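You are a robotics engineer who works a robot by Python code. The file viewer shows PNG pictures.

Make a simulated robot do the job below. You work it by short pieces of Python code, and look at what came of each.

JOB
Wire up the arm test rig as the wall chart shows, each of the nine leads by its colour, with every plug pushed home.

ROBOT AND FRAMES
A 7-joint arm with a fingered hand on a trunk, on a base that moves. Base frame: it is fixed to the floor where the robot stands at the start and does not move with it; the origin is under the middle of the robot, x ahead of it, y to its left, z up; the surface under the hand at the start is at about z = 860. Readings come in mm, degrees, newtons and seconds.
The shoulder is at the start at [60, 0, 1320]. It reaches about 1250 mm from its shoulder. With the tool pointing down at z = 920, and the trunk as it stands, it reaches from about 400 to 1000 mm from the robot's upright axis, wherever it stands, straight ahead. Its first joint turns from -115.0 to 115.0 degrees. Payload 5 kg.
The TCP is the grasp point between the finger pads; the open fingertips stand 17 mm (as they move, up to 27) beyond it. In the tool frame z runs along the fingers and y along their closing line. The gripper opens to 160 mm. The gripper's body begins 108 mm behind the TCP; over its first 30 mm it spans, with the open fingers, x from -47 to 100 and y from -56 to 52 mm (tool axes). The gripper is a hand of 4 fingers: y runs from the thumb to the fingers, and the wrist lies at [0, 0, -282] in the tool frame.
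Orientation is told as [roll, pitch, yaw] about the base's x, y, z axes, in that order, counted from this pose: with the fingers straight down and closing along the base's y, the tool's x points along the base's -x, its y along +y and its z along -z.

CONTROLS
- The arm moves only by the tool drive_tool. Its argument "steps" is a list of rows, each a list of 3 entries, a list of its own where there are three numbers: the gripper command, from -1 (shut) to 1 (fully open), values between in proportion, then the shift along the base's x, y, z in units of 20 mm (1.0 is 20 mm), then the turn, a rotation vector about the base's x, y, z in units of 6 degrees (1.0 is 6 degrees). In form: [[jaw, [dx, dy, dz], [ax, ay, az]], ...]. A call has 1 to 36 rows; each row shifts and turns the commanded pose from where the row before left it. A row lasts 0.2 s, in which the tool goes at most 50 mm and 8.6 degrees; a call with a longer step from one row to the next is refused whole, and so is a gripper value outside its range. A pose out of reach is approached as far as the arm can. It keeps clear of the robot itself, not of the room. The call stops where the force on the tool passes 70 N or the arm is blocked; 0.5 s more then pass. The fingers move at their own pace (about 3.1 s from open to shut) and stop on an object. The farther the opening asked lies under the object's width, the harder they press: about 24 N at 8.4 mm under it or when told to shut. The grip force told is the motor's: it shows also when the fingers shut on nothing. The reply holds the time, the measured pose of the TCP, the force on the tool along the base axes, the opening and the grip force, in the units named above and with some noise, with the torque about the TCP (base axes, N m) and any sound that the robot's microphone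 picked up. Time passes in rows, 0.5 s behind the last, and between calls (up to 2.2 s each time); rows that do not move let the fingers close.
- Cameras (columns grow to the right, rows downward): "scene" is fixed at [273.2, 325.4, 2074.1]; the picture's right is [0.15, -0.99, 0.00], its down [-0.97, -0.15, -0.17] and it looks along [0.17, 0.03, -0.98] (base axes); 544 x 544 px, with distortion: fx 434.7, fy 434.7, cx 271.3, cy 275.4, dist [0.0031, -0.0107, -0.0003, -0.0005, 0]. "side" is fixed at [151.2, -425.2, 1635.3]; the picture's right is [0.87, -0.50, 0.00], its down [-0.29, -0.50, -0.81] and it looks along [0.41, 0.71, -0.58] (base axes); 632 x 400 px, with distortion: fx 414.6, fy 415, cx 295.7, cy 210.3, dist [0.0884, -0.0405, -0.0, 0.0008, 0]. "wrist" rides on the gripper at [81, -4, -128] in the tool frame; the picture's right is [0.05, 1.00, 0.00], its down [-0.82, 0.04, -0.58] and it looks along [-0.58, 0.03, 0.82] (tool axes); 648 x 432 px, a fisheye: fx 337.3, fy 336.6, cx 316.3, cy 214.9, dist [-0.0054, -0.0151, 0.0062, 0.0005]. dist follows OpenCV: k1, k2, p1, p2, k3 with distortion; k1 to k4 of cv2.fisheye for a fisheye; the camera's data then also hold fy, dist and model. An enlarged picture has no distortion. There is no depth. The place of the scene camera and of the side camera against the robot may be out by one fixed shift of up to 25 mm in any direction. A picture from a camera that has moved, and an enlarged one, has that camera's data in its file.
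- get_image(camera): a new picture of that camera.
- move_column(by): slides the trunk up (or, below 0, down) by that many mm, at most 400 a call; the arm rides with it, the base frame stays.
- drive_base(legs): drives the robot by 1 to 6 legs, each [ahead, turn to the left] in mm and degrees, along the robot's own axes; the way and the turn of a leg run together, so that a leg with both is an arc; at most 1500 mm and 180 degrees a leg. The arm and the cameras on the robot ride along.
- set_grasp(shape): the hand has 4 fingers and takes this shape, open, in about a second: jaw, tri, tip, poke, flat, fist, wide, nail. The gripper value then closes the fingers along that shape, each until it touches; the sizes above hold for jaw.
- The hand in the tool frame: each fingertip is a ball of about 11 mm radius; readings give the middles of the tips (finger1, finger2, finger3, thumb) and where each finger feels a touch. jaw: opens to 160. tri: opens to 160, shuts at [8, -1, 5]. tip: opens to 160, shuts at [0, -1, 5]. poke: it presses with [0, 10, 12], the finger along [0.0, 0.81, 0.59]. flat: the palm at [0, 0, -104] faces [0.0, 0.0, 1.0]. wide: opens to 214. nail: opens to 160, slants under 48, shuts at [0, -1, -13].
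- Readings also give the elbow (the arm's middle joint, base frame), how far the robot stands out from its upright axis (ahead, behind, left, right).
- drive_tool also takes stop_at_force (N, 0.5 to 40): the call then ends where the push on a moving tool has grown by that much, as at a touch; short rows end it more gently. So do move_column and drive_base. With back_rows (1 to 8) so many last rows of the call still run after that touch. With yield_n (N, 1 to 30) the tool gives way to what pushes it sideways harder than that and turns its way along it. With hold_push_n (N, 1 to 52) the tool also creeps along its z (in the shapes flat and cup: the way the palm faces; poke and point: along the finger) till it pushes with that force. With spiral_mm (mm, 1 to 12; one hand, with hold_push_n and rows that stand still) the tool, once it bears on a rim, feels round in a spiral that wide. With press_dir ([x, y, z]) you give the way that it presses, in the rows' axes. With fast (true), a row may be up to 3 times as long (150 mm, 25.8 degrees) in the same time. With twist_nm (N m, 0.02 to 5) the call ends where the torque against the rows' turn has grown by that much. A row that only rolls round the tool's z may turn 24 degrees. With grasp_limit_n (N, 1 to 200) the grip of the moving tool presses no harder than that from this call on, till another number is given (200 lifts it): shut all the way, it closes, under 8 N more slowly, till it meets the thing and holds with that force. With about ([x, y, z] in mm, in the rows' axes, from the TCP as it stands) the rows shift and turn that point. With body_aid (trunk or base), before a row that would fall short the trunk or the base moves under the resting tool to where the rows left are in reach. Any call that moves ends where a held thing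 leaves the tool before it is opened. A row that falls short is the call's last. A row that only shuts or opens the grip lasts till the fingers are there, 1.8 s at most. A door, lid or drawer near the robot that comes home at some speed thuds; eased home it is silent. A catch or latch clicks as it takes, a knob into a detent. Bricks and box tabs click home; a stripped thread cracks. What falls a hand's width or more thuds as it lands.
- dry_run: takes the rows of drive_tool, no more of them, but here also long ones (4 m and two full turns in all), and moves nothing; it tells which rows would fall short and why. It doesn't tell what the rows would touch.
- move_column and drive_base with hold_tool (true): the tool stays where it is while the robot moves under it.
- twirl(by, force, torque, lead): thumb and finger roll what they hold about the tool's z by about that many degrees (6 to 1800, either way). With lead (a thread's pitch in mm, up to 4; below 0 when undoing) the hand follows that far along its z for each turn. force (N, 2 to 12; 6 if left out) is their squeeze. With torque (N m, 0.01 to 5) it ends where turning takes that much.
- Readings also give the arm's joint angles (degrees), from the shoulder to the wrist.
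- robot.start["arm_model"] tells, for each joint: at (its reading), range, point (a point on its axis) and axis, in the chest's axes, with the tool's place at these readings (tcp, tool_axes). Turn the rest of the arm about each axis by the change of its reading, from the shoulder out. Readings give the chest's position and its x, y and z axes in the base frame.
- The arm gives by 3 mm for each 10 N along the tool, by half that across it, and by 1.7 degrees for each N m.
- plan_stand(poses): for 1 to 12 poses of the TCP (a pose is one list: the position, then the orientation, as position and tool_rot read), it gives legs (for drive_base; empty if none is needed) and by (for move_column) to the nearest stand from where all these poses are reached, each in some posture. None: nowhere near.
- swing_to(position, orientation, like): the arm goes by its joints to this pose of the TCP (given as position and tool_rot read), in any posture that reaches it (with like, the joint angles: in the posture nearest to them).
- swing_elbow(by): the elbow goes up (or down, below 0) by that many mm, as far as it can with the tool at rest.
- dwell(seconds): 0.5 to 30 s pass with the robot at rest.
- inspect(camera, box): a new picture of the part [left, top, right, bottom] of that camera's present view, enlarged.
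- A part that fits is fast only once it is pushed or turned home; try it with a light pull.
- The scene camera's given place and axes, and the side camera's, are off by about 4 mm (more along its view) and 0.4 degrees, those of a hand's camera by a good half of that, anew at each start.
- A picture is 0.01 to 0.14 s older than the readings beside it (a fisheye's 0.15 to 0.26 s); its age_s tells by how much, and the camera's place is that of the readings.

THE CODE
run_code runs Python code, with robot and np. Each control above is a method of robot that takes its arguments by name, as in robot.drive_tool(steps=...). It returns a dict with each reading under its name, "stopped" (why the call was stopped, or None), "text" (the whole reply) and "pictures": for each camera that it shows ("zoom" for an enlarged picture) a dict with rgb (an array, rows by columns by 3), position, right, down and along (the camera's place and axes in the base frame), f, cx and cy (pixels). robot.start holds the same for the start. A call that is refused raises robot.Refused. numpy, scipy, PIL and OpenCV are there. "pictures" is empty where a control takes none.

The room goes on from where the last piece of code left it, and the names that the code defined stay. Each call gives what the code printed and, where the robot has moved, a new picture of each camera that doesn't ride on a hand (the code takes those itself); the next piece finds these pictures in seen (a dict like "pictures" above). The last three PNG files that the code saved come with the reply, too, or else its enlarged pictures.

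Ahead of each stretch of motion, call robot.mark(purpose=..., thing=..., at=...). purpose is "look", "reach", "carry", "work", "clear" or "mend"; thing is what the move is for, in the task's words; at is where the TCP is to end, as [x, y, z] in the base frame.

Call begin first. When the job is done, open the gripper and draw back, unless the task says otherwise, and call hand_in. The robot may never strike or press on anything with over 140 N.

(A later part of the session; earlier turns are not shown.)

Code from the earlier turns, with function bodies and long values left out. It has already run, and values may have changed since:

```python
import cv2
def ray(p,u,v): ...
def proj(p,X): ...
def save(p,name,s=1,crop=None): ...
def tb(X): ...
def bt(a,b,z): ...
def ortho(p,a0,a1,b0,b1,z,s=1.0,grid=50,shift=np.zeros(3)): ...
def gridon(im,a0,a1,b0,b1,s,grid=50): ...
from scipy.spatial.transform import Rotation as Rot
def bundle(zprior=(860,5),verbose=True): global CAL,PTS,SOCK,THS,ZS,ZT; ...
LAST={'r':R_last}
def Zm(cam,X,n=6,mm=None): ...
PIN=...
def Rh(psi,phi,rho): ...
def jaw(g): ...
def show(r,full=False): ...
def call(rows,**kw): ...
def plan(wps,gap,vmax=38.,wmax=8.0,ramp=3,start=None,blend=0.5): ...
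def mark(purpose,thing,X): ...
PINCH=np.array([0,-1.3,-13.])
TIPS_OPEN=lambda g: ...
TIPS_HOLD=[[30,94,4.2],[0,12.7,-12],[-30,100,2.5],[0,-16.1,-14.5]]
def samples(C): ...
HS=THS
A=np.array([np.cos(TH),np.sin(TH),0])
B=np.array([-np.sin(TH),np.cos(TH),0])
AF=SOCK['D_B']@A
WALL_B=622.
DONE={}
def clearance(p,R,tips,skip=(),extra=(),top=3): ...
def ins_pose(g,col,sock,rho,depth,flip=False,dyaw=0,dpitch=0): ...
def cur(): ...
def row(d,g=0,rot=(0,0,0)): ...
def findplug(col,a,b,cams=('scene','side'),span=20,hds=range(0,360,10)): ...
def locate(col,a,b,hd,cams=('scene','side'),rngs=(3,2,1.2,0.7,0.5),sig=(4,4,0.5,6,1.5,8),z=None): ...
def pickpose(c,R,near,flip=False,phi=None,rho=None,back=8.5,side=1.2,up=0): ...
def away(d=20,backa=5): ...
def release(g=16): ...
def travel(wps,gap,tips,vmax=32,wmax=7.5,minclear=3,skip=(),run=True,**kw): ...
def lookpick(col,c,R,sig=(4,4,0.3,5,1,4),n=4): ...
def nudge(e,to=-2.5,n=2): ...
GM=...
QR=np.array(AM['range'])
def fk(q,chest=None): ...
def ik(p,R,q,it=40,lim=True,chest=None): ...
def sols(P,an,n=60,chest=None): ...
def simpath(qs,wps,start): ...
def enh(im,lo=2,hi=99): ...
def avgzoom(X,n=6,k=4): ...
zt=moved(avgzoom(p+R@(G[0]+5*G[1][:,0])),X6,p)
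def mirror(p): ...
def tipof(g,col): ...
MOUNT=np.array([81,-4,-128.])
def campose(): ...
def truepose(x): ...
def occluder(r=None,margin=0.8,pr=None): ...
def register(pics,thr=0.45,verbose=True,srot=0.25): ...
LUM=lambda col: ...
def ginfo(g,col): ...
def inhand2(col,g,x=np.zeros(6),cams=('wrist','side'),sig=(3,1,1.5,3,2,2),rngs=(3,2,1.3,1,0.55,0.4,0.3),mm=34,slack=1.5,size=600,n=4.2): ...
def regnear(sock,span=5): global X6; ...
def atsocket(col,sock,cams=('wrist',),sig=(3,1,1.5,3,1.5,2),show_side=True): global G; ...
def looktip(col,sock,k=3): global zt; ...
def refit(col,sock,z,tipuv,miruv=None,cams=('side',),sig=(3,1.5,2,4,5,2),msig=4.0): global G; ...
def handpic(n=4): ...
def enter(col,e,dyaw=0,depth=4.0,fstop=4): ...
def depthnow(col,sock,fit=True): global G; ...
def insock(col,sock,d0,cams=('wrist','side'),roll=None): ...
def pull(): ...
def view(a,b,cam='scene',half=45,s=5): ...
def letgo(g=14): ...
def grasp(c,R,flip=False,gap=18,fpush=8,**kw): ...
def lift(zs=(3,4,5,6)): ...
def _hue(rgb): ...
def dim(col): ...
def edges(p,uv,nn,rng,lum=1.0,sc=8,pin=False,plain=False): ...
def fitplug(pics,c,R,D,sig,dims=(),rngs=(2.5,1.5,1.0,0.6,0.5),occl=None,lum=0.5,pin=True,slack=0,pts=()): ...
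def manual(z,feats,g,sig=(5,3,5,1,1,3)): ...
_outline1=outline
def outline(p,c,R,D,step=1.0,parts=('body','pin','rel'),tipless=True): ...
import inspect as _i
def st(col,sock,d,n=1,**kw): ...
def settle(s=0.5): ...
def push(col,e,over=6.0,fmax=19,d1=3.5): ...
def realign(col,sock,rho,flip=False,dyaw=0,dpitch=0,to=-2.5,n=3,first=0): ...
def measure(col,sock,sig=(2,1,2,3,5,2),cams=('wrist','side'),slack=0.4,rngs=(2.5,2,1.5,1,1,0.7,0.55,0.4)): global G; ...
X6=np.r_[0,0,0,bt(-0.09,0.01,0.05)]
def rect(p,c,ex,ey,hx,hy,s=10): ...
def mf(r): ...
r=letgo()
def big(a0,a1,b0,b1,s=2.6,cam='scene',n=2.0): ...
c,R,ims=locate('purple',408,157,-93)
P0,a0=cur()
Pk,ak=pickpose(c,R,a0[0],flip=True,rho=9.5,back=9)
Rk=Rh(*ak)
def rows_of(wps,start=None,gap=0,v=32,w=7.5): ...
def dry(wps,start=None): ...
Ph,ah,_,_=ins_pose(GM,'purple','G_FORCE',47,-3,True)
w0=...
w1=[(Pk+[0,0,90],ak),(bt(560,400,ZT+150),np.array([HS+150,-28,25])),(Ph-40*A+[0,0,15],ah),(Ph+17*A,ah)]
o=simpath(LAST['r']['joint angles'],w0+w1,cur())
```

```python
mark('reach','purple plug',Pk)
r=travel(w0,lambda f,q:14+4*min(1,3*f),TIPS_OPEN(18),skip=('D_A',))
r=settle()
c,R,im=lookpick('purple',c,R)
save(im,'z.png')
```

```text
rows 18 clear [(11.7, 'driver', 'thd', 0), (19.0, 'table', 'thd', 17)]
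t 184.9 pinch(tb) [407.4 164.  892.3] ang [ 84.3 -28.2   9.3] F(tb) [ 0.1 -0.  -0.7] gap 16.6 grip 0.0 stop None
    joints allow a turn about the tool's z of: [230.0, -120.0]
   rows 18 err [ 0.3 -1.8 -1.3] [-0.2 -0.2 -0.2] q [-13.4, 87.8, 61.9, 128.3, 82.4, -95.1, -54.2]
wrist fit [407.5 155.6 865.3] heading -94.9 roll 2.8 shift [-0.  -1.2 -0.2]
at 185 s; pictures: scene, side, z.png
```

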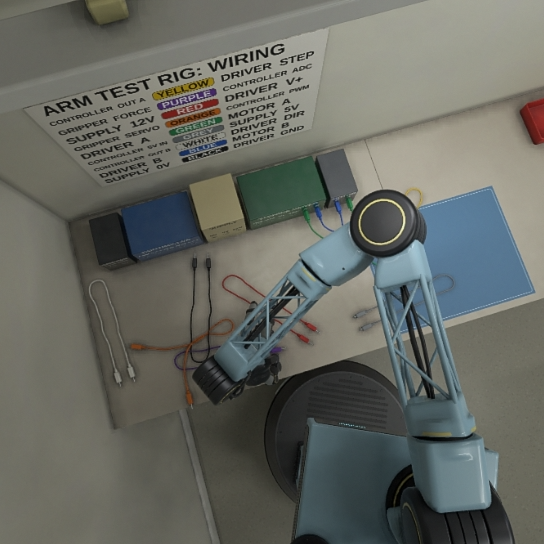

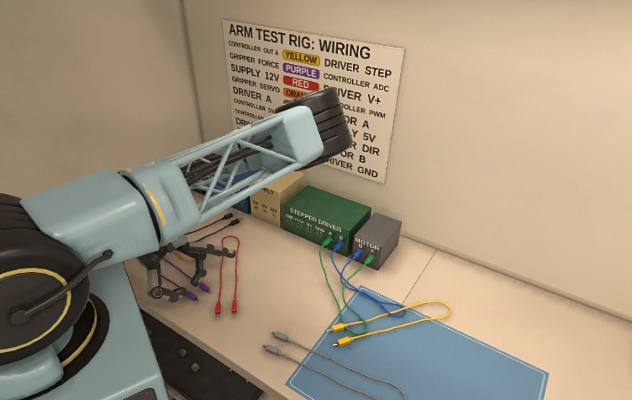

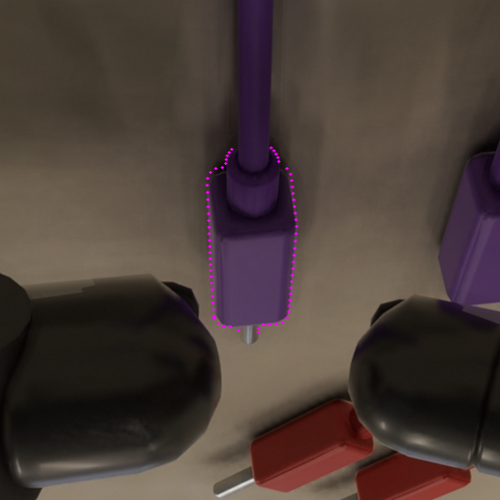

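```python
def grasp(c,R,flip=False,gap=18,fpush=3,lim=5,**kw):
    P0,a0=cur(); P0=campose()[0]+campose()[1]@PINCH; Pk,ak=pickpose(c,R,a0[0],flip,**kw)
    d=Pk-P0; rv=np.degrees(Rot.from_matrix(Rh(*ak)@Rh(*a0).T).as_rotvec())
    hz=-d[2]; n=max(2,int(np.ceil((hz-3)/5))); rows=[]
    for i in range(n):
        w=0.5 if i<2 else 0
        rows.append([jaw(gap),((np.r_[d[:2]*w,-(hz-3)/n])/20).tolist(),(rv*w/6).tolist()])
    rows+=[[jaw(gap),[0,0,-0.1],[0,0,0]]]*5
    r=call(rows,stop_at_force=4); show(r)
    zt_=cur()[0][2]-ZT
    if zt_>20: print('touch too high',zt_); return None
    r=call([[-1,[0,0,0],[0,0,0]]]*3,hold_push_n=fpush,press_dir=[0,0,-1],grasp_limit_n=lim); show(r); print(r['fingertips'])
    return r
def lift(zs=(1.5,1.5,2,3,4,4)):
    r=call([[-1,[0,0,z/20],[0,0,0]] for z in zs],grasp_limit_n=24); show(r); print(r['fingertips']); return r
r=grasp(c,R,True,rho=9,back=9)
if r:
    mark('carry','purple plug to GRIPPER FORCE',Ph); r=lift()
    G,ims,_=inhand2('purple',GM,cams=('wrist','side'),sig=(3,1,2,3,5,2),size=500); save(np.hstack([enh(i) for i in ims]),'z.png')
```

```text
t 187.3 pinch(tb) [406.7 165.7 875.4] ang [ 85.1 -27.8   9.3] F(tb) [-0.5  0.4  2.8] gap 17.6 grip 0.0 stop stopped in row 7: the force on the tool changed by as much as was asked; the commanded pose now lies on the row's line, as far along as the tool got
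    touch: [-, -, -, [8.7, -21.5, -2.4]]
    joints allow a turn about the tool's z of: [230.0, -120.0]
    stopped in row 7: the force on the tool changed by as much as was asked; the commanded pose now lies on the row's line, as far along as the tool got
t 189.5 pinch(tb) [406.9 165.8 875. ] ang [ 85.2 -27.6   9.5] F(tb) [ 0.2 -0.4  4.5] gap 7.5 grip 4.6 stop None
    mean force: [-0.17, -0.53, 3.93]
    touch: [[34.7, 105.0, 6.8], [1.6, 5.6, -8.9], -, [5.2, -8.9, -6.1]]
    joints allow a turn about the tool's z of: [230.0, -120.0]
[[30.4, 106.3, -0.6], [-0.4, 13.5, -12.2], [-29.4, 102.6, 0.5], [0.5, -17.4, -13.8]]
t 191.2 pinch(tb) [406.6 163.6 891.5] ang [ 85.3 -28.    9.2] F(tb) [ 0.1 -0.4  0.9] gap 4.6 grip 10.7 stop None
    touch: [-, [0.6, 5.6, -6.9], -, [1.4, -6.8, -5.3]]
    joints allow a turn about the tool's z of: [230.0, -110.0]
[[29.6, 92.6, 4.4], [-0.1, 12.5, -12.0], [-30.1, 93.9, 5.2], [0.1, -16.4, -13.8]]
in hand: centre [-3.8, -0.3, 1.8] tip [-28.5, -0.7, 14.8] phi 27.8 delta -0.7 sd [1.07, 0.16, 0.64, 1.4, 0.67, 0.53] off [-0.9  0.4 -0.3]
at 191 s; pictures: scene, side, z.png
```

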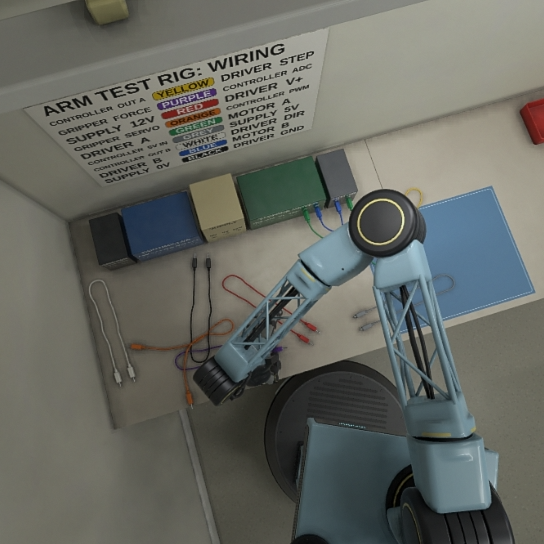

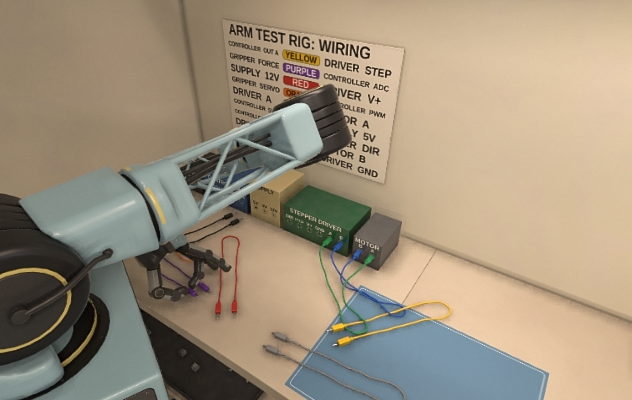

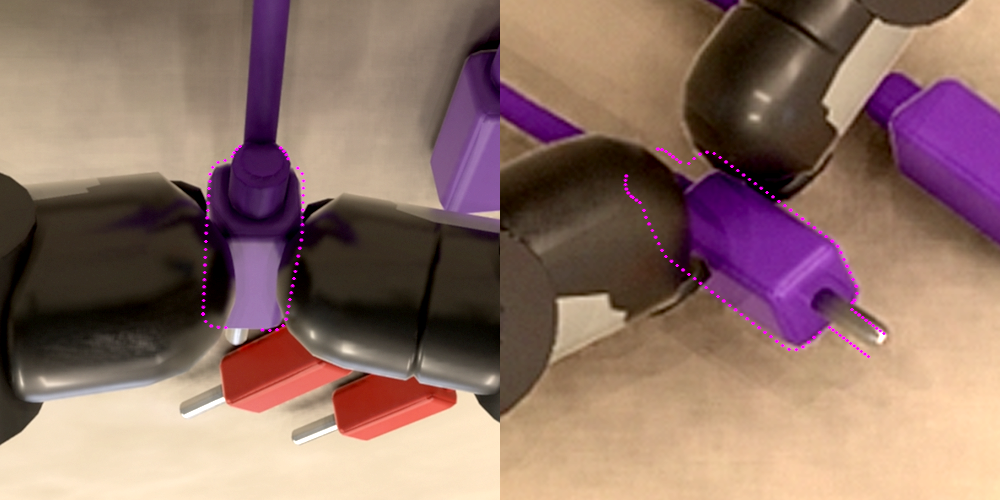

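```python
Ph,ah,_,_=ins_pose(G,'purple','G_FORCE',47,-7,True); ah[0]+=360; print(tb(Ph),ah-[HS,0,0])
P0,a0=cur()
w1=[(P0+[0,0,35]+bt(3,8,0),a0+[3,0,2]),(bt(480,240,ZT+125),np.array([HS+115,-28,20])),(bt(600,390,ZT+125),np.array([HS+155,-28,35])),(Ph-28*A+[0,0,10]-6*B,ah-[2,0,0]),(Ph,ah)]
r=travel(w1,0,LAST['r']['fingertips'],vmax=28,wmax=6.5)
if r:
    r=settle(); show(r); looktip('purple','G_FORCE')
```

```text
[705.1 509.9 907.5] [181.  -28.5  47. ]
rows 22 clear [(11.8, 'table', 'thm', 21), (13.5, 'table', 'thm', 20)]
t 196.2 pinch(tb) [705.2 511.3 906.5] ang [180.9 -28.5  46.6] F(tb) [ 0.1 -0.   0.2] gap 3.4 grip 10.6 stop None
    touch: [-, [1.0, 5.6, -1.7], -, [0.8, -7.1, -3.8]]
    joints allow a turn about the tool's z of: [70.0, -210.0]
   rows 22 err [ 0.1  1.4 -1. ] [-0.   0.1 -0.4] q [-18.7, 86.6, 56.7, 99.5, 15.7, -31.4, -109.4]
t 196.7 pinch(tb) [705.1 511.5 906.6] ang [180.8 -28.5  46.6] F(tb) [-0.7  0.2 -0.6] gap 3.4 grip 10.4 stop None
    mean force: [0.16, 0.28, -0.04]
    touch: [-, [0.9, 4.8, -1.8], -, [0.9, -6.7, -3.5]]
true-minus-cam(tb) [1.03, 0.68, -0.82] [-0.08, 0.01, 0.02] sd [0.66, 0.49, 0.29] G_FORCE:0.62/0.4 G_SERVO:0.79/0.3
predicted tip (2x) [628.4 860.6] mirror [615.2 985. ] socket [623.4 985.1]
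tip-socket (a,b,z) [-5.49, 2.08, -2.22] yaw -0.1 pitch -0.1
at 197 s; pictures: scene, side, z.png
```

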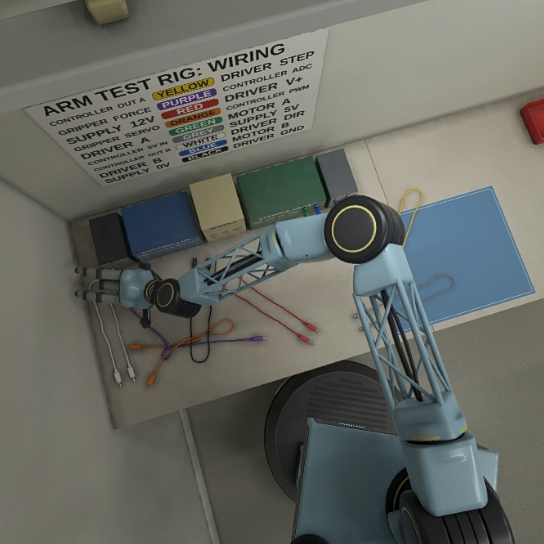

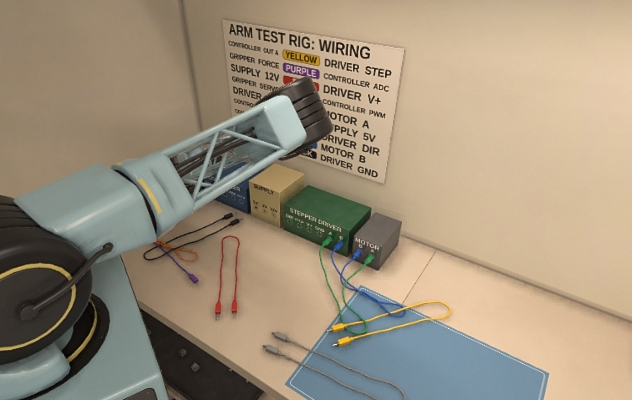

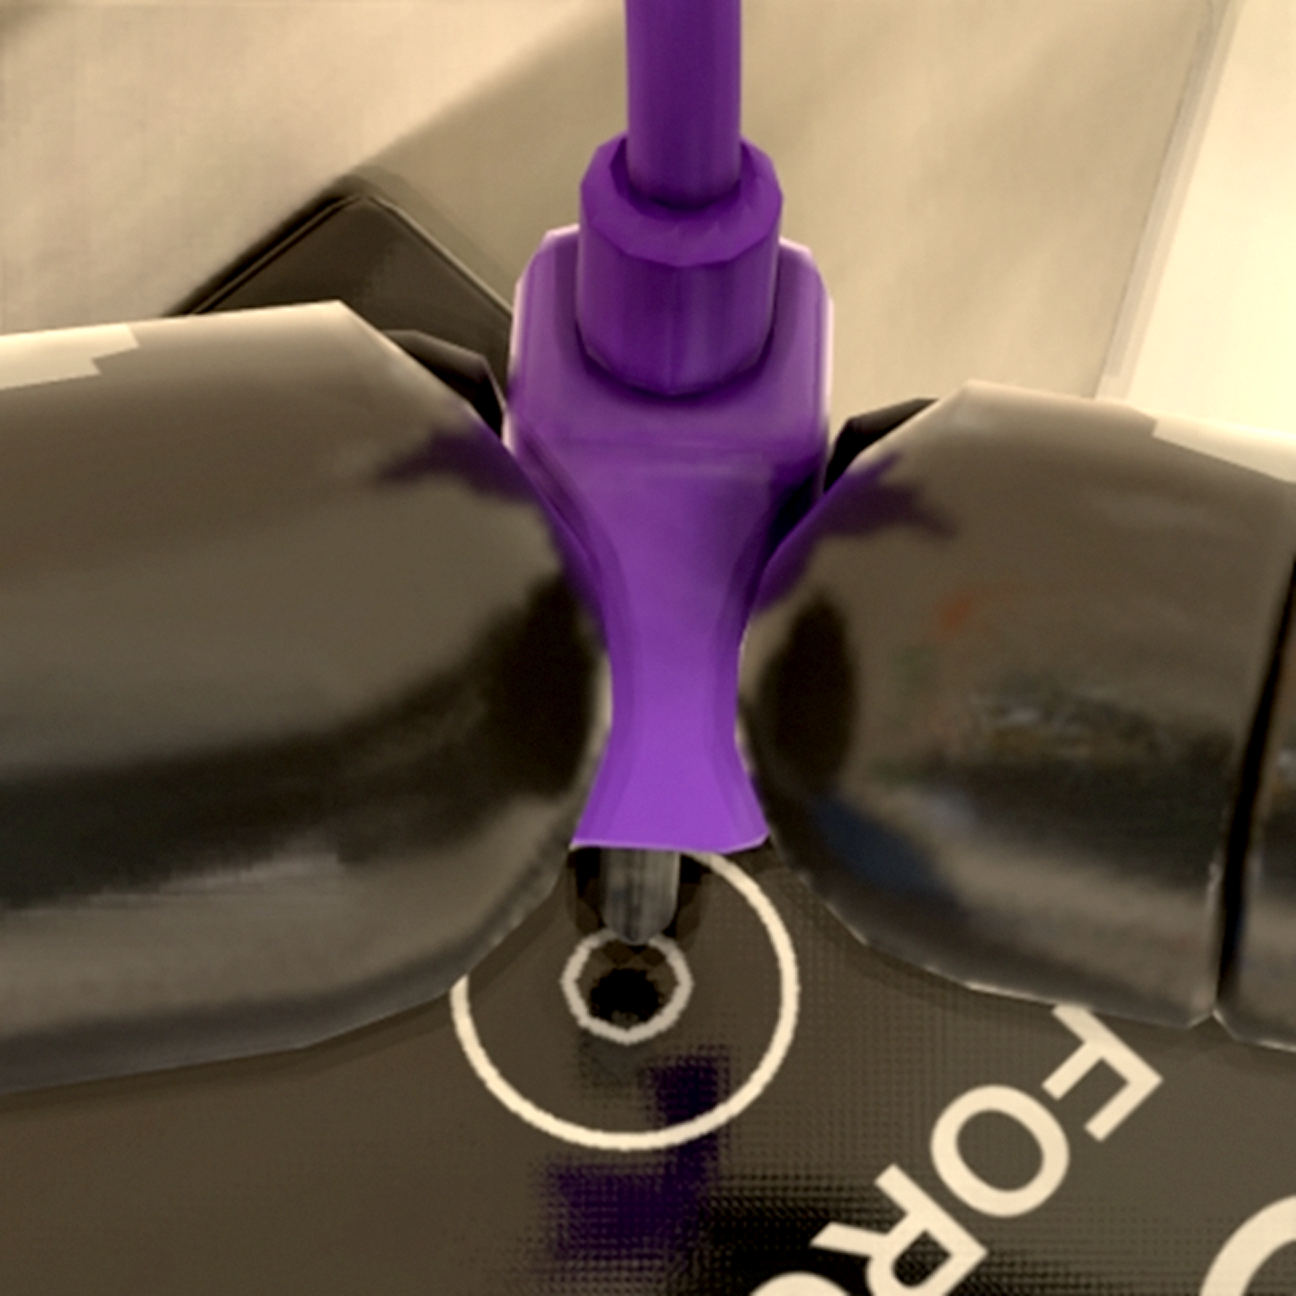

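```python
h=lambda x:(x-0.5)/2
e=refit('purple','G_FORCE',zt,(h(639),h(907)),None,cams=(),sig=(3,1.5,2,4,6,2))
def rayoff(col,sock):
    """where the ray through the pin tip meets the face, against the socket; and the ray's direction"""
    pt,Rt=truepose(X6); D=dim(col); tip=pt+Rt@(G[0]+G[1][:,0]*(D['hl']+D['pl']-1.0)); o=pt+Rt@MOUNT; v=tip-o; v/=v@A
    return tb(tip+v*(AF-tip@A)-SOCK[sock]),tb(v*100)/100
print(rayoff('purple','G_FORCE'))
```

```text
centre [-5.1, -0.3, 5.6] tip [-31.5, -0.0, 14.9] phi 19.4 delta 0.6 [0.87, 0.05, 0.53, 1.3, 0.42, 0.17] [0. 0. 0.]
tip-socket (a,b,z) [-2.84, 1.59, -0.84] yaw -5.4 pitch 6.6
(array([ 0.,  3., -2.]), array([ 1. ,  0.3, -0.3]))
at 197 s; pictures: z.png
```

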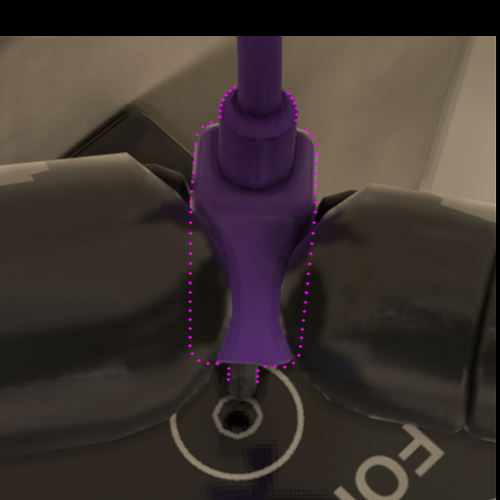

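```python
def showmirror(col,z,s=2,crop=None):
    pt,Rt=truepose(X6); D=dim(col); c=pt+Rt@G[0]; R=Rt@G[1]
    im=cv2.resize(enh(z['rgb']),None,fx=s,fy=s,interpolation=cv2.INTER_CUBIC)
    im=(255*(im/255.)**0.6).astype(np.uint8)
    for zz,cl in ((z,(0,255,0)),(mirror(z),(255,255,0))):
        zz=dict(zz); f,_=_outline1(zz,c,R,D,0.8,('body','pin','rel'),False)
        P=f(D); ys=np.linspace(-5,5,11); P=np.vstack([P,np.stack([0*ys+D['hl']-0.6,ys,0*ys+5.4],-1)])
        for q in proj(zz,c+P@R.T)*s+(s-1)/2: cv2.circle(im,(int(q[0]*16),int(q[1]*16)),24,cl,-1,cv2.LINE_AA,4)
    return im
im=showmirror('purple',zt); save(np.ascontiguousarray(im[700:,350:950]),'z.png',1.5)
```

```text
at 197 s; pictures: z.png
```

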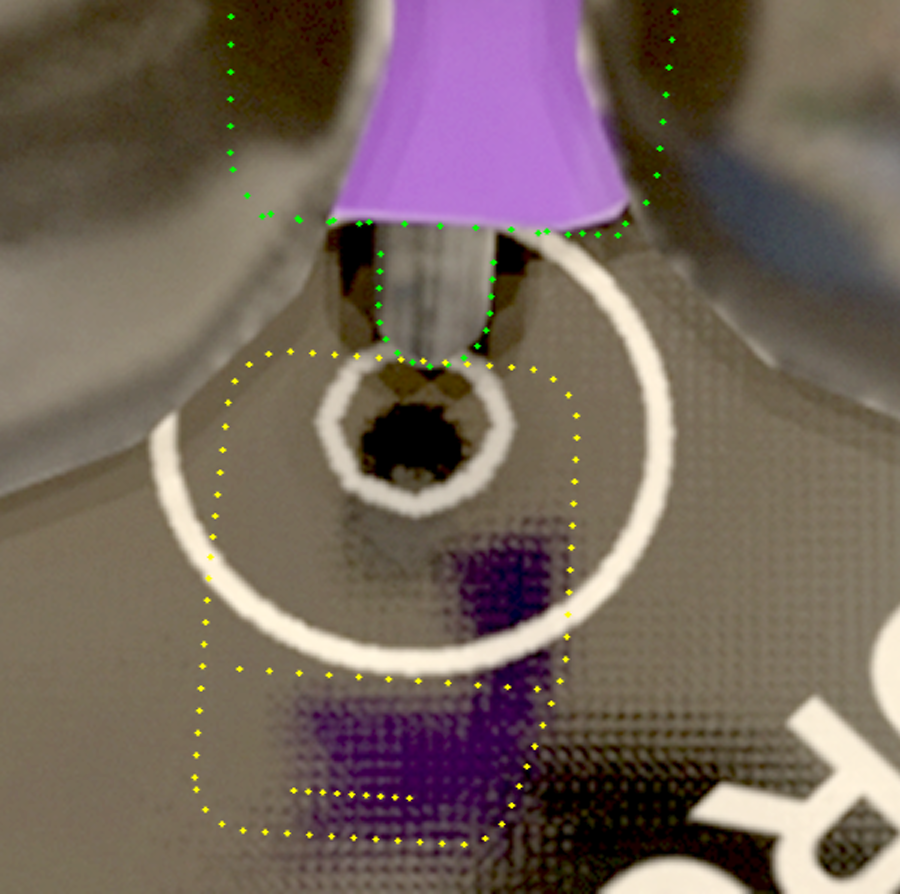

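```python
mark('work','purple plug into GRIPPER FORCE',Ph+20*A)
def realign(col,sock,rho,flip=False,dyaw=0,dpitch=0,to=-2.5,n=3,first=0,shift=(0,0,0)):
    P1,an1,R1,p1=ins_pose(G,col,sock,rho,to,flip,dyaw,dpitch); pt,Rt=truepose(X6)
    Ph,ah,Rh_,ph=ins_pose(G,col,sock,rho,PIN[col][0],flip,dyaw,dpitch); cl=clearance(ph,Rh_,LAST['r']['fingertips'],skip=(sock,)); print('home clearance',cl,ah-[HS,0,0])
    rv=np.degrees(Rot.from_matrix(R1@Rt.T).as_rotvec()); d=p1-pt+first*A+bt(*shift); print('turn',rv,'shift',tb(d))
    rows=([row((-first,0,0))] if first else [])+[[-1,(d/n/20).tolist(),(rv/n/6).tolist()]]*n
    r=call(rows+[row((0,0,0))]*2); show(r); return r
r=realign('purple','G_FORCE',47,True,dyaw=-0.7,dpitch=0.7,to=-3,n=3)
looktip('purple','G_FORCE')
```

```text
home clearance [(12.5, 'grip', 'thd'), (15.0, 'table', 'thm'), (18.6, 'ctrl', 'palm')] [-180.8  -19.8   47. ]
turn [-2.2  5.4  4.7] shift [-0.1 -4.4  4.4]
t 197.7 pinch(tb) [707.4 507.7 911.6] ang [179.3 -20.1  47.2] F(tb) [-0.3 -0.1 -0.9] gap 2.4 grip 11.0 stop None
    mean force: [-0.19, -0.22, -0.51]
    touch: [-, [1.4, 5.1, -1.9], -, [0.8, -6.8, -2.0]]
    joints allow a turn about the tool's z of: [100.0, -220.0]
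true-minus-cam(tb) [0.83, 0.77, -1.35] [-0.06, 0.01, 0.01] sd [0.68, 0.59, 0.39] G_FORCE:0.53/0.4 G_SERVO:0.78/0.2
predicted tip (2x) [639.  906.7] mirror [ 633.3 1003.4] socket [657.6 942.5]
tip-socket (a,b,z) [-2.73, -1.26, -0.17] yaw -1.0 pitch 0.9
at 198 s; pictures: scene, side, z.png
```

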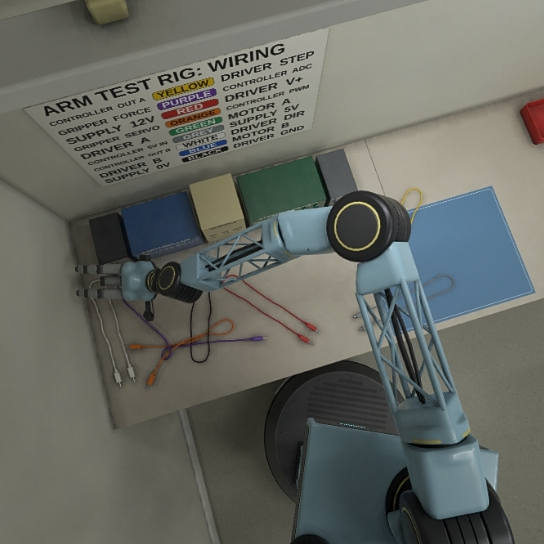

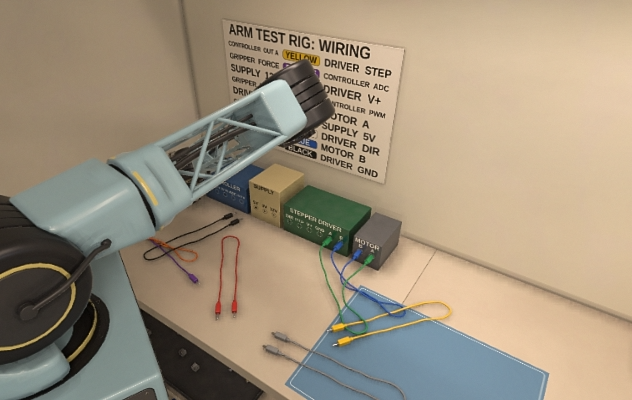

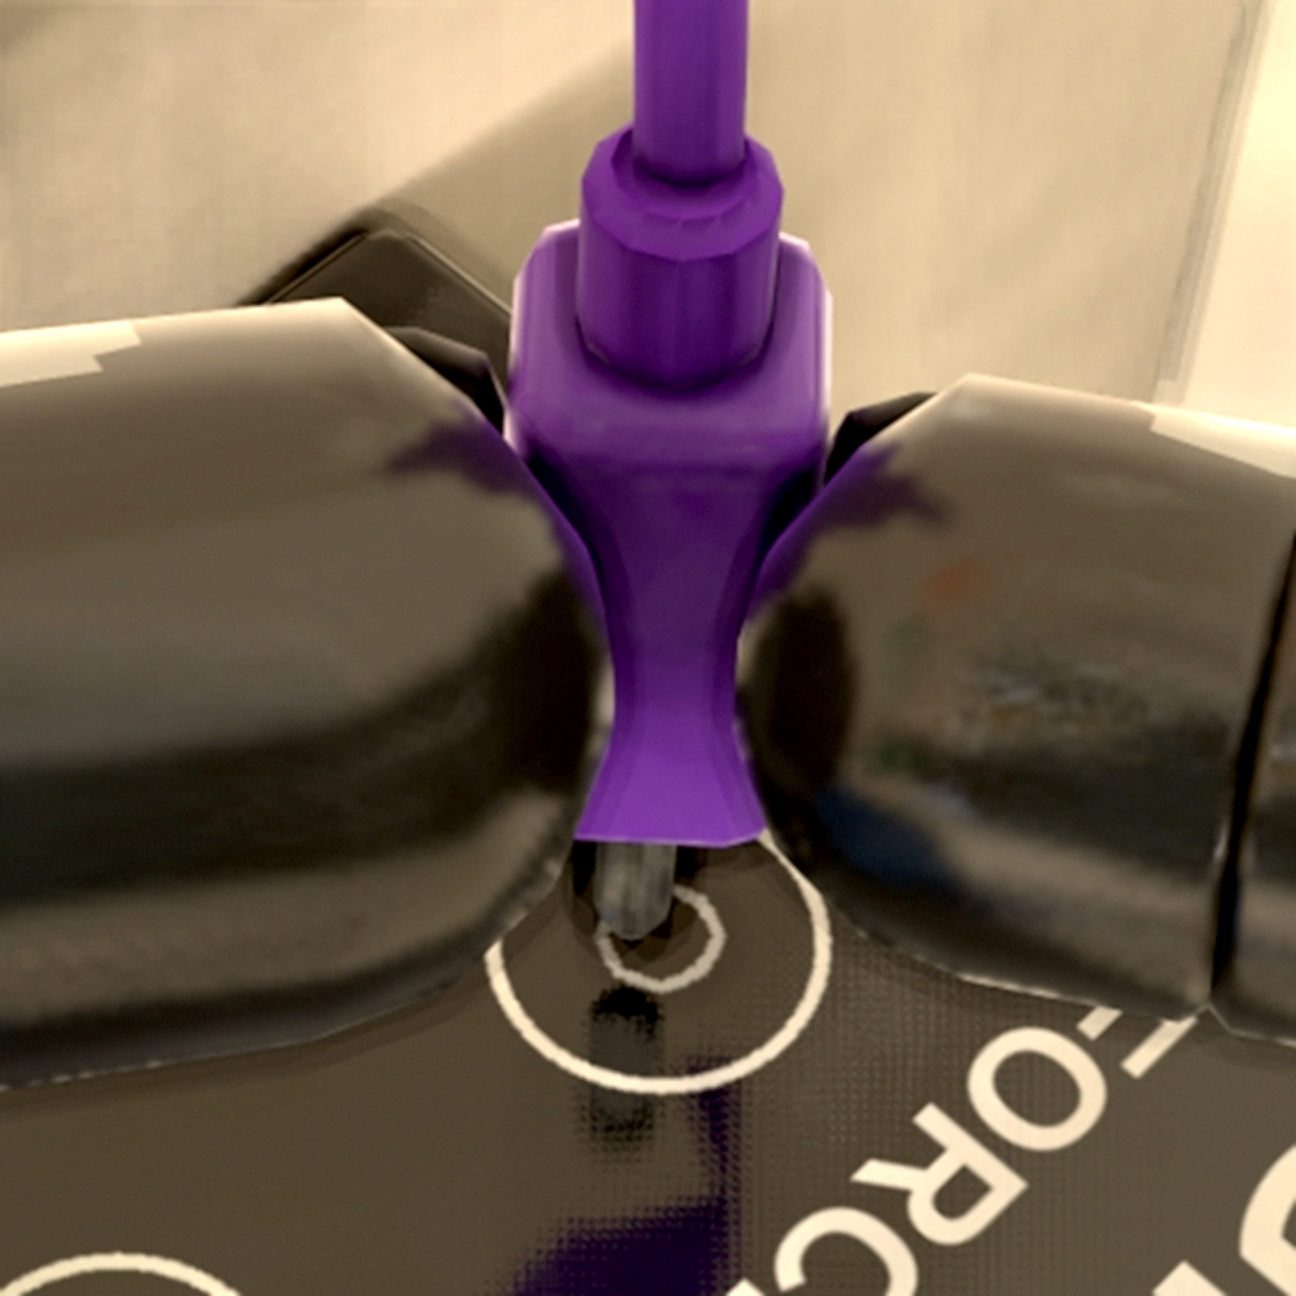

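```python
e=refit('purple','G_FORCE',zt,(h(634),h(900)),(h(626),h(1020)),cams=(),sig=(2,1.5,1.5,4,3,2),msig=2.0)
def onface(z,uv):
    o,d=z['position'],ray(z,uv) ; d=d[1] if isinstance(d,tuple) else d
    return o+d*(AF-o@A)/(d@A)
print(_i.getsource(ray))
print('foot',tb(onface(zt,(h(630),h(960)))-onface(zt,(h(660),h(938)))), 'ringreg',tb(onface(zt,(h(660),h(938)))-SOCK['G_FORCE']))
```

```text
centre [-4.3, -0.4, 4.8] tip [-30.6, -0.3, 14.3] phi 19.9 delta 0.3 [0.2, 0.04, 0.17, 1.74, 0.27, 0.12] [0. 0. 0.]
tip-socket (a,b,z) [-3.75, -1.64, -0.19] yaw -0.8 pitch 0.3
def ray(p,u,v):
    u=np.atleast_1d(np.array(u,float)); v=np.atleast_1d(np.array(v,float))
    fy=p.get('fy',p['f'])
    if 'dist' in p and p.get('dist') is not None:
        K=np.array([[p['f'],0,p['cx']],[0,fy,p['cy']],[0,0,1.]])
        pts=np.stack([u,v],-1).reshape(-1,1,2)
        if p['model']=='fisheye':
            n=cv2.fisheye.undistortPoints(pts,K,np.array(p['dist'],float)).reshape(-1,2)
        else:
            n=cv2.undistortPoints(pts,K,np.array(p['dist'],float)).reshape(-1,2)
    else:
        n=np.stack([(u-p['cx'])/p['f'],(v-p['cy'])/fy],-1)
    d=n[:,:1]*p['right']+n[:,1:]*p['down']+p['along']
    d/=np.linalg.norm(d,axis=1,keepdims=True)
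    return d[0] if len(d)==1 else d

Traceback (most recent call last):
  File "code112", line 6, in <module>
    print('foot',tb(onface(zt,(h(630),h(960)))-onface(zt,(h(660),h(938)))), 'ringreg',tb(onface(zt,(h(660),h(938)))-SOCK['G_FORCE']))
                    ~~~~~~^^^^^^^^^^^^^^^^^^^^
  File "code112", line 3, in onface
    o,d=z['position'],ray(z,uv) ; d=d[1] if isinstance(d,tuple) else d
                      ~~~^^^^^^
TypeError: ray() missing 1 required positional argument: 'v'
at 198 s; pictures: z.png
```

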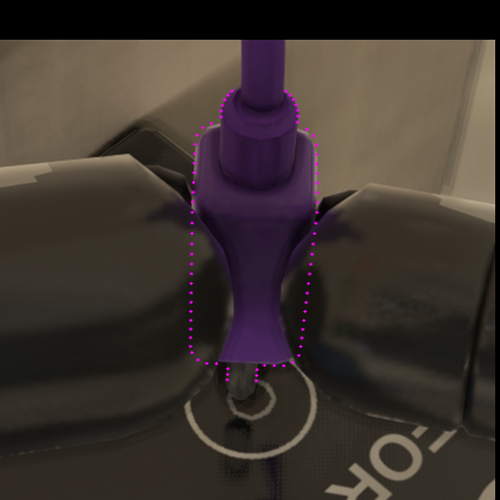

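```python
def onface(z,uv):
    o,d=z['position'],ray(z,*uv); return o+d*(AF-o@A)/(d@A)
def mouth(e,depth=2.0):
    d0=np.array([max(-1.5-e[0],0),-e[1],-e[2]]); k=2 if np.linalg.norm(d0)>2.5 else 1; rows=[row(d0/k)]*k
    rest=depth-(e[0]+d0[0]); k=int(np.ceil(rest/1.4)); rows+=[row((rest/k,0,0))]*k+[row((0,0,0))]*3
    r=call(rows); show(r); F=mf(r); print('   mean F(tb)',F); return F
def home(col,depth=2.0,over=6.0,fmax=19):
    rem=PIN[col][0]-depth+over; k=int(np.ceil(rem/3))
    r=call([row((rem/k,0,0))]*k,stop_at_force=fmax); show(r); return 'snap' in r['text']
def push(col,e,**kw):
    F=mouth(e)
    if F[0]<-0.9: print('   resistance at the mouth'); return False
    return home(col,**kw)
e=e+[0,-0.2,0.05]
ok=push('purple',e); print(ok)
z=handpic(3); save(enh(z['rgb']),'z.png',1)
```

```text
t 199.4 pinch(tb) [712.4 508.  910.5] ang [179.3 -20.2  47. ] F(tb) [ 0.9 -0.2  0.3] gap 2.4 grip 10.5 stop None
    mean force: [0.13, -0.56, -0.29]
    touch: [-, [0.9, 5.7, -1.3], -, [0.1, -6.9, -2.1]]
    joints allow a turn about the tool's z of: [100.0, -230.0]
   mean F(tb) [-0.1 -0.6 -0.3]
t 201.0 pinch(tb) [724.2 508.3 912.3] ang [178.9 -19.3  47.1] F(tb) [-15.3  -4.8  -0.5] gap 2.7 grip 24.3 stop None
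    touch: [-, [1.0, 4.5, -2.7], -, [-0.9, -7.7, -2.7]]
    joints allow a turn about the tool's z of: [110.0, -230.0]
False
at 201 s; pictures: scene, side, z.png
```

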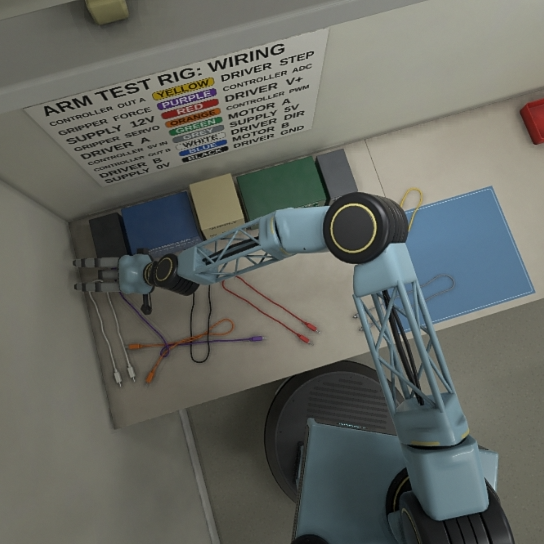

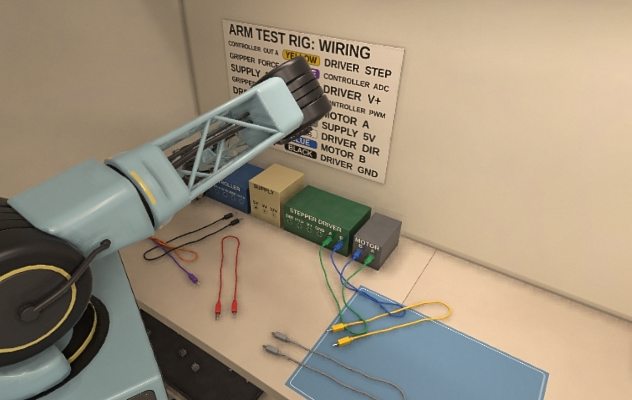

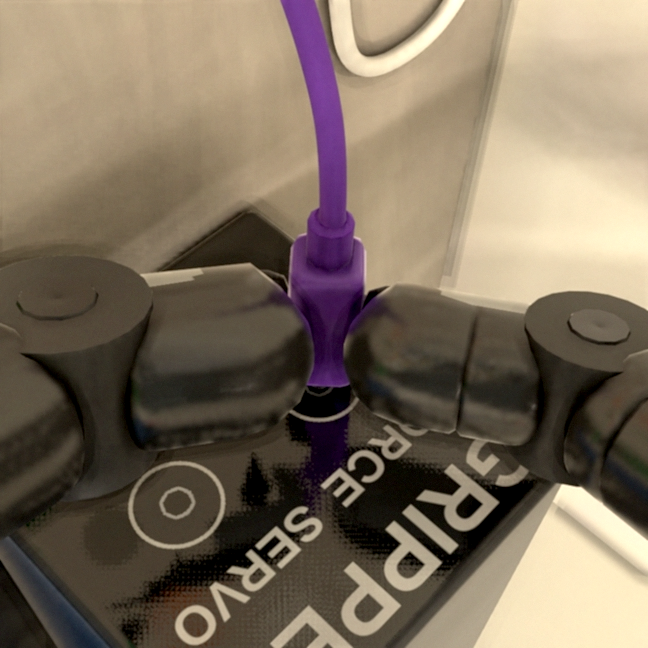

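```python
r=settle(); show(r); print(mf(r))
regnear('G_FORCE')
c_,R_,ims=insock('purple','G_FORCE',11,cams=('wrist',),roll=47)
pt,Rt=truepose(X6); print(ginfo((Rt.T@(c_-pt),Rt.T@R_),'purple'))
save(enh(ims[0]),'z.png',1.5)
```

```text
t 201.5 pinch(tb) [724.4 508.3 912.3] ang [178.9 -19.3  47.1] F(tb) [-15.9  -4.9   0.3] gap 2.7 grip 23.4 stop None
    mean force: [-11.89, -11.38, -0.64]
    touch: [-, [1.1, 4.2, -2.5], -, [-1.0, -7.8, -2.1]]
[-15.6  -5.2  -0.6]
true-minus-cam(tb) [-0.35, 0.45, -0.53] [0.0, 0.0, -0.0] sd [1.47, 1.22, 0.84] G_SERVO:0.56/0.0
G_FORCE depth 8.0 of 14 yaw -2.6 pitch 0.2 roll 46.5 sd 0.38
centre [-1.3, -0.8, 3.5] tip [-27.9, -1.2, 12.1] phi 18.0 delta -0.8
at 201 s; pictures: scene, side, z.png
```

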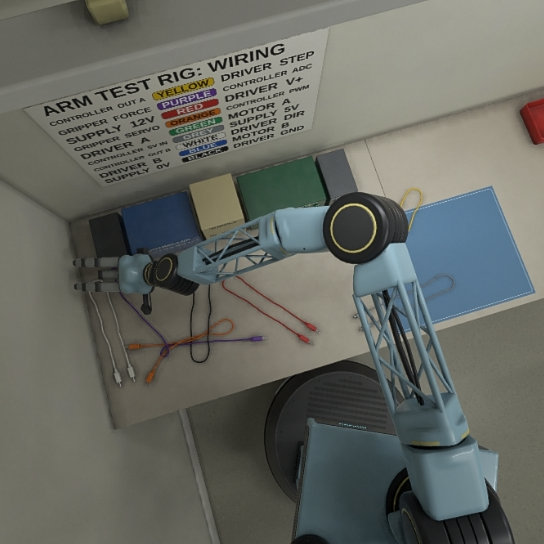

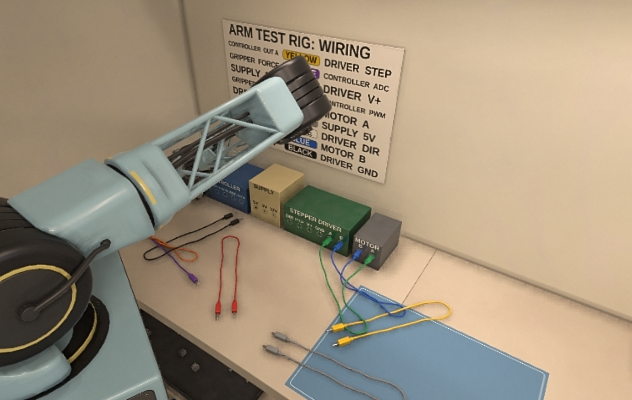

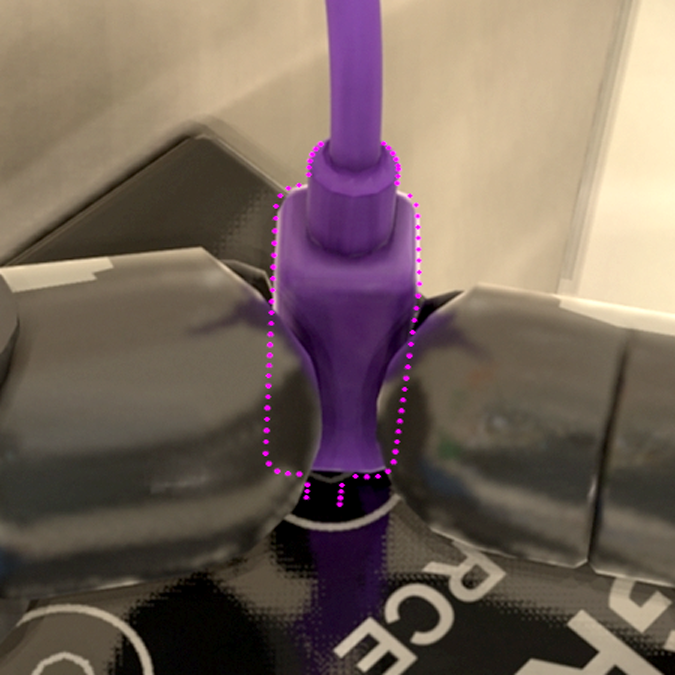

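```python
r=call([row((0,-0.9,-0.1)),row((0.5,-0.9,-0.1)),row((1.5,0,0))]+[row((0,0,0))]*3,stop_at_force=8); show(r); print(mf(r))
z=handpic(3); save(enh(z['rgb']),'z.png',1)
```

```text
t 202.8 pinch(tb) [728.4 507.2 911.5] ang [179.3 -19.8  47.2] F(tb) [-9.7 -1.3  1. ] gap 2.2 grip 24.3 stop None
    mean force: [-7.63, -5.01, 0.64]
    touch: [-, [0.3, 4.6, -2.3], -, [0.2, -6.9, -2.0]]
    joints allow a turn about the tool's z of: [110.0, -230.0]
    heard: snap
[-9.  -1.3  0.6]
at 203 s; pictures: scene, side, z.png
```

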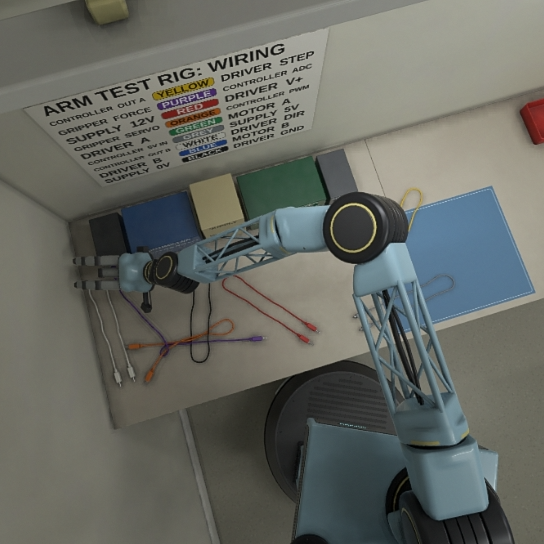

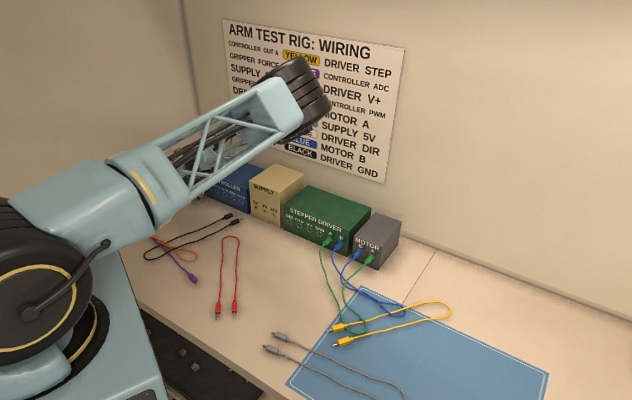

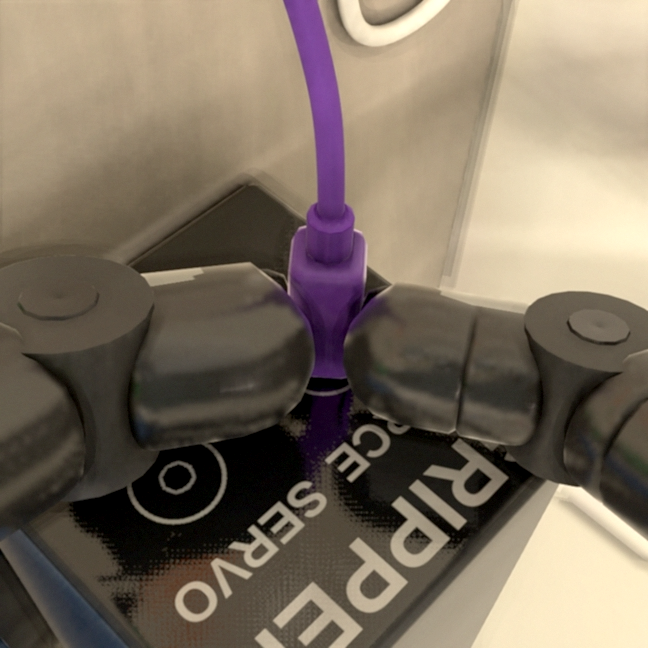

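```python
regnear('G_FORCE'); c_,R_,ims=insock('purple','G_FORCE',13.5,cams=('wrist',),roll=47)
DONE['G_FORCE']='purple'; r=pull(); mark('clear','purple plug',cur()[0]); r=letgo(13); show(r); print(r['fingertips'])
save(big(310,640,150,630,2.6,n=2.4),'z.png')
```

```text
true-minus-cam(tb) [0.57, -0.22, -1.98] [0.01, 0.01, 0.05] sd [0.49, 0.44, 0.34] G_SERVO:0.49/0.1 C_ADC:0.75/0.0
G_FORCE depth 13.7 of 14 yaw -1.7 pitch 1.2 roll 48.4 sd 0.38
   pull: F [-0.5  0.8  2.8] moved -0.2 []
t 205.3 pinch(tb) [728.  507.3 909.9] ang [179.3 -19.9  47. ] F(tb) [-0.9 -0.3  0.4] gap 13.4 grip 0.1 stop None
    mean force: [-0.14, 0.09, 1.29]
    joints allow a turn about the tool's z of: [110.0, -230.0]
[[30.2, 119.0, -10.6], [0.4, 16.3, -11.7], [-30.4, 119.6, -10.4], [-0.2, -20.3, -13.8]]
at 205 s; pictures: scene, side, z.png
```

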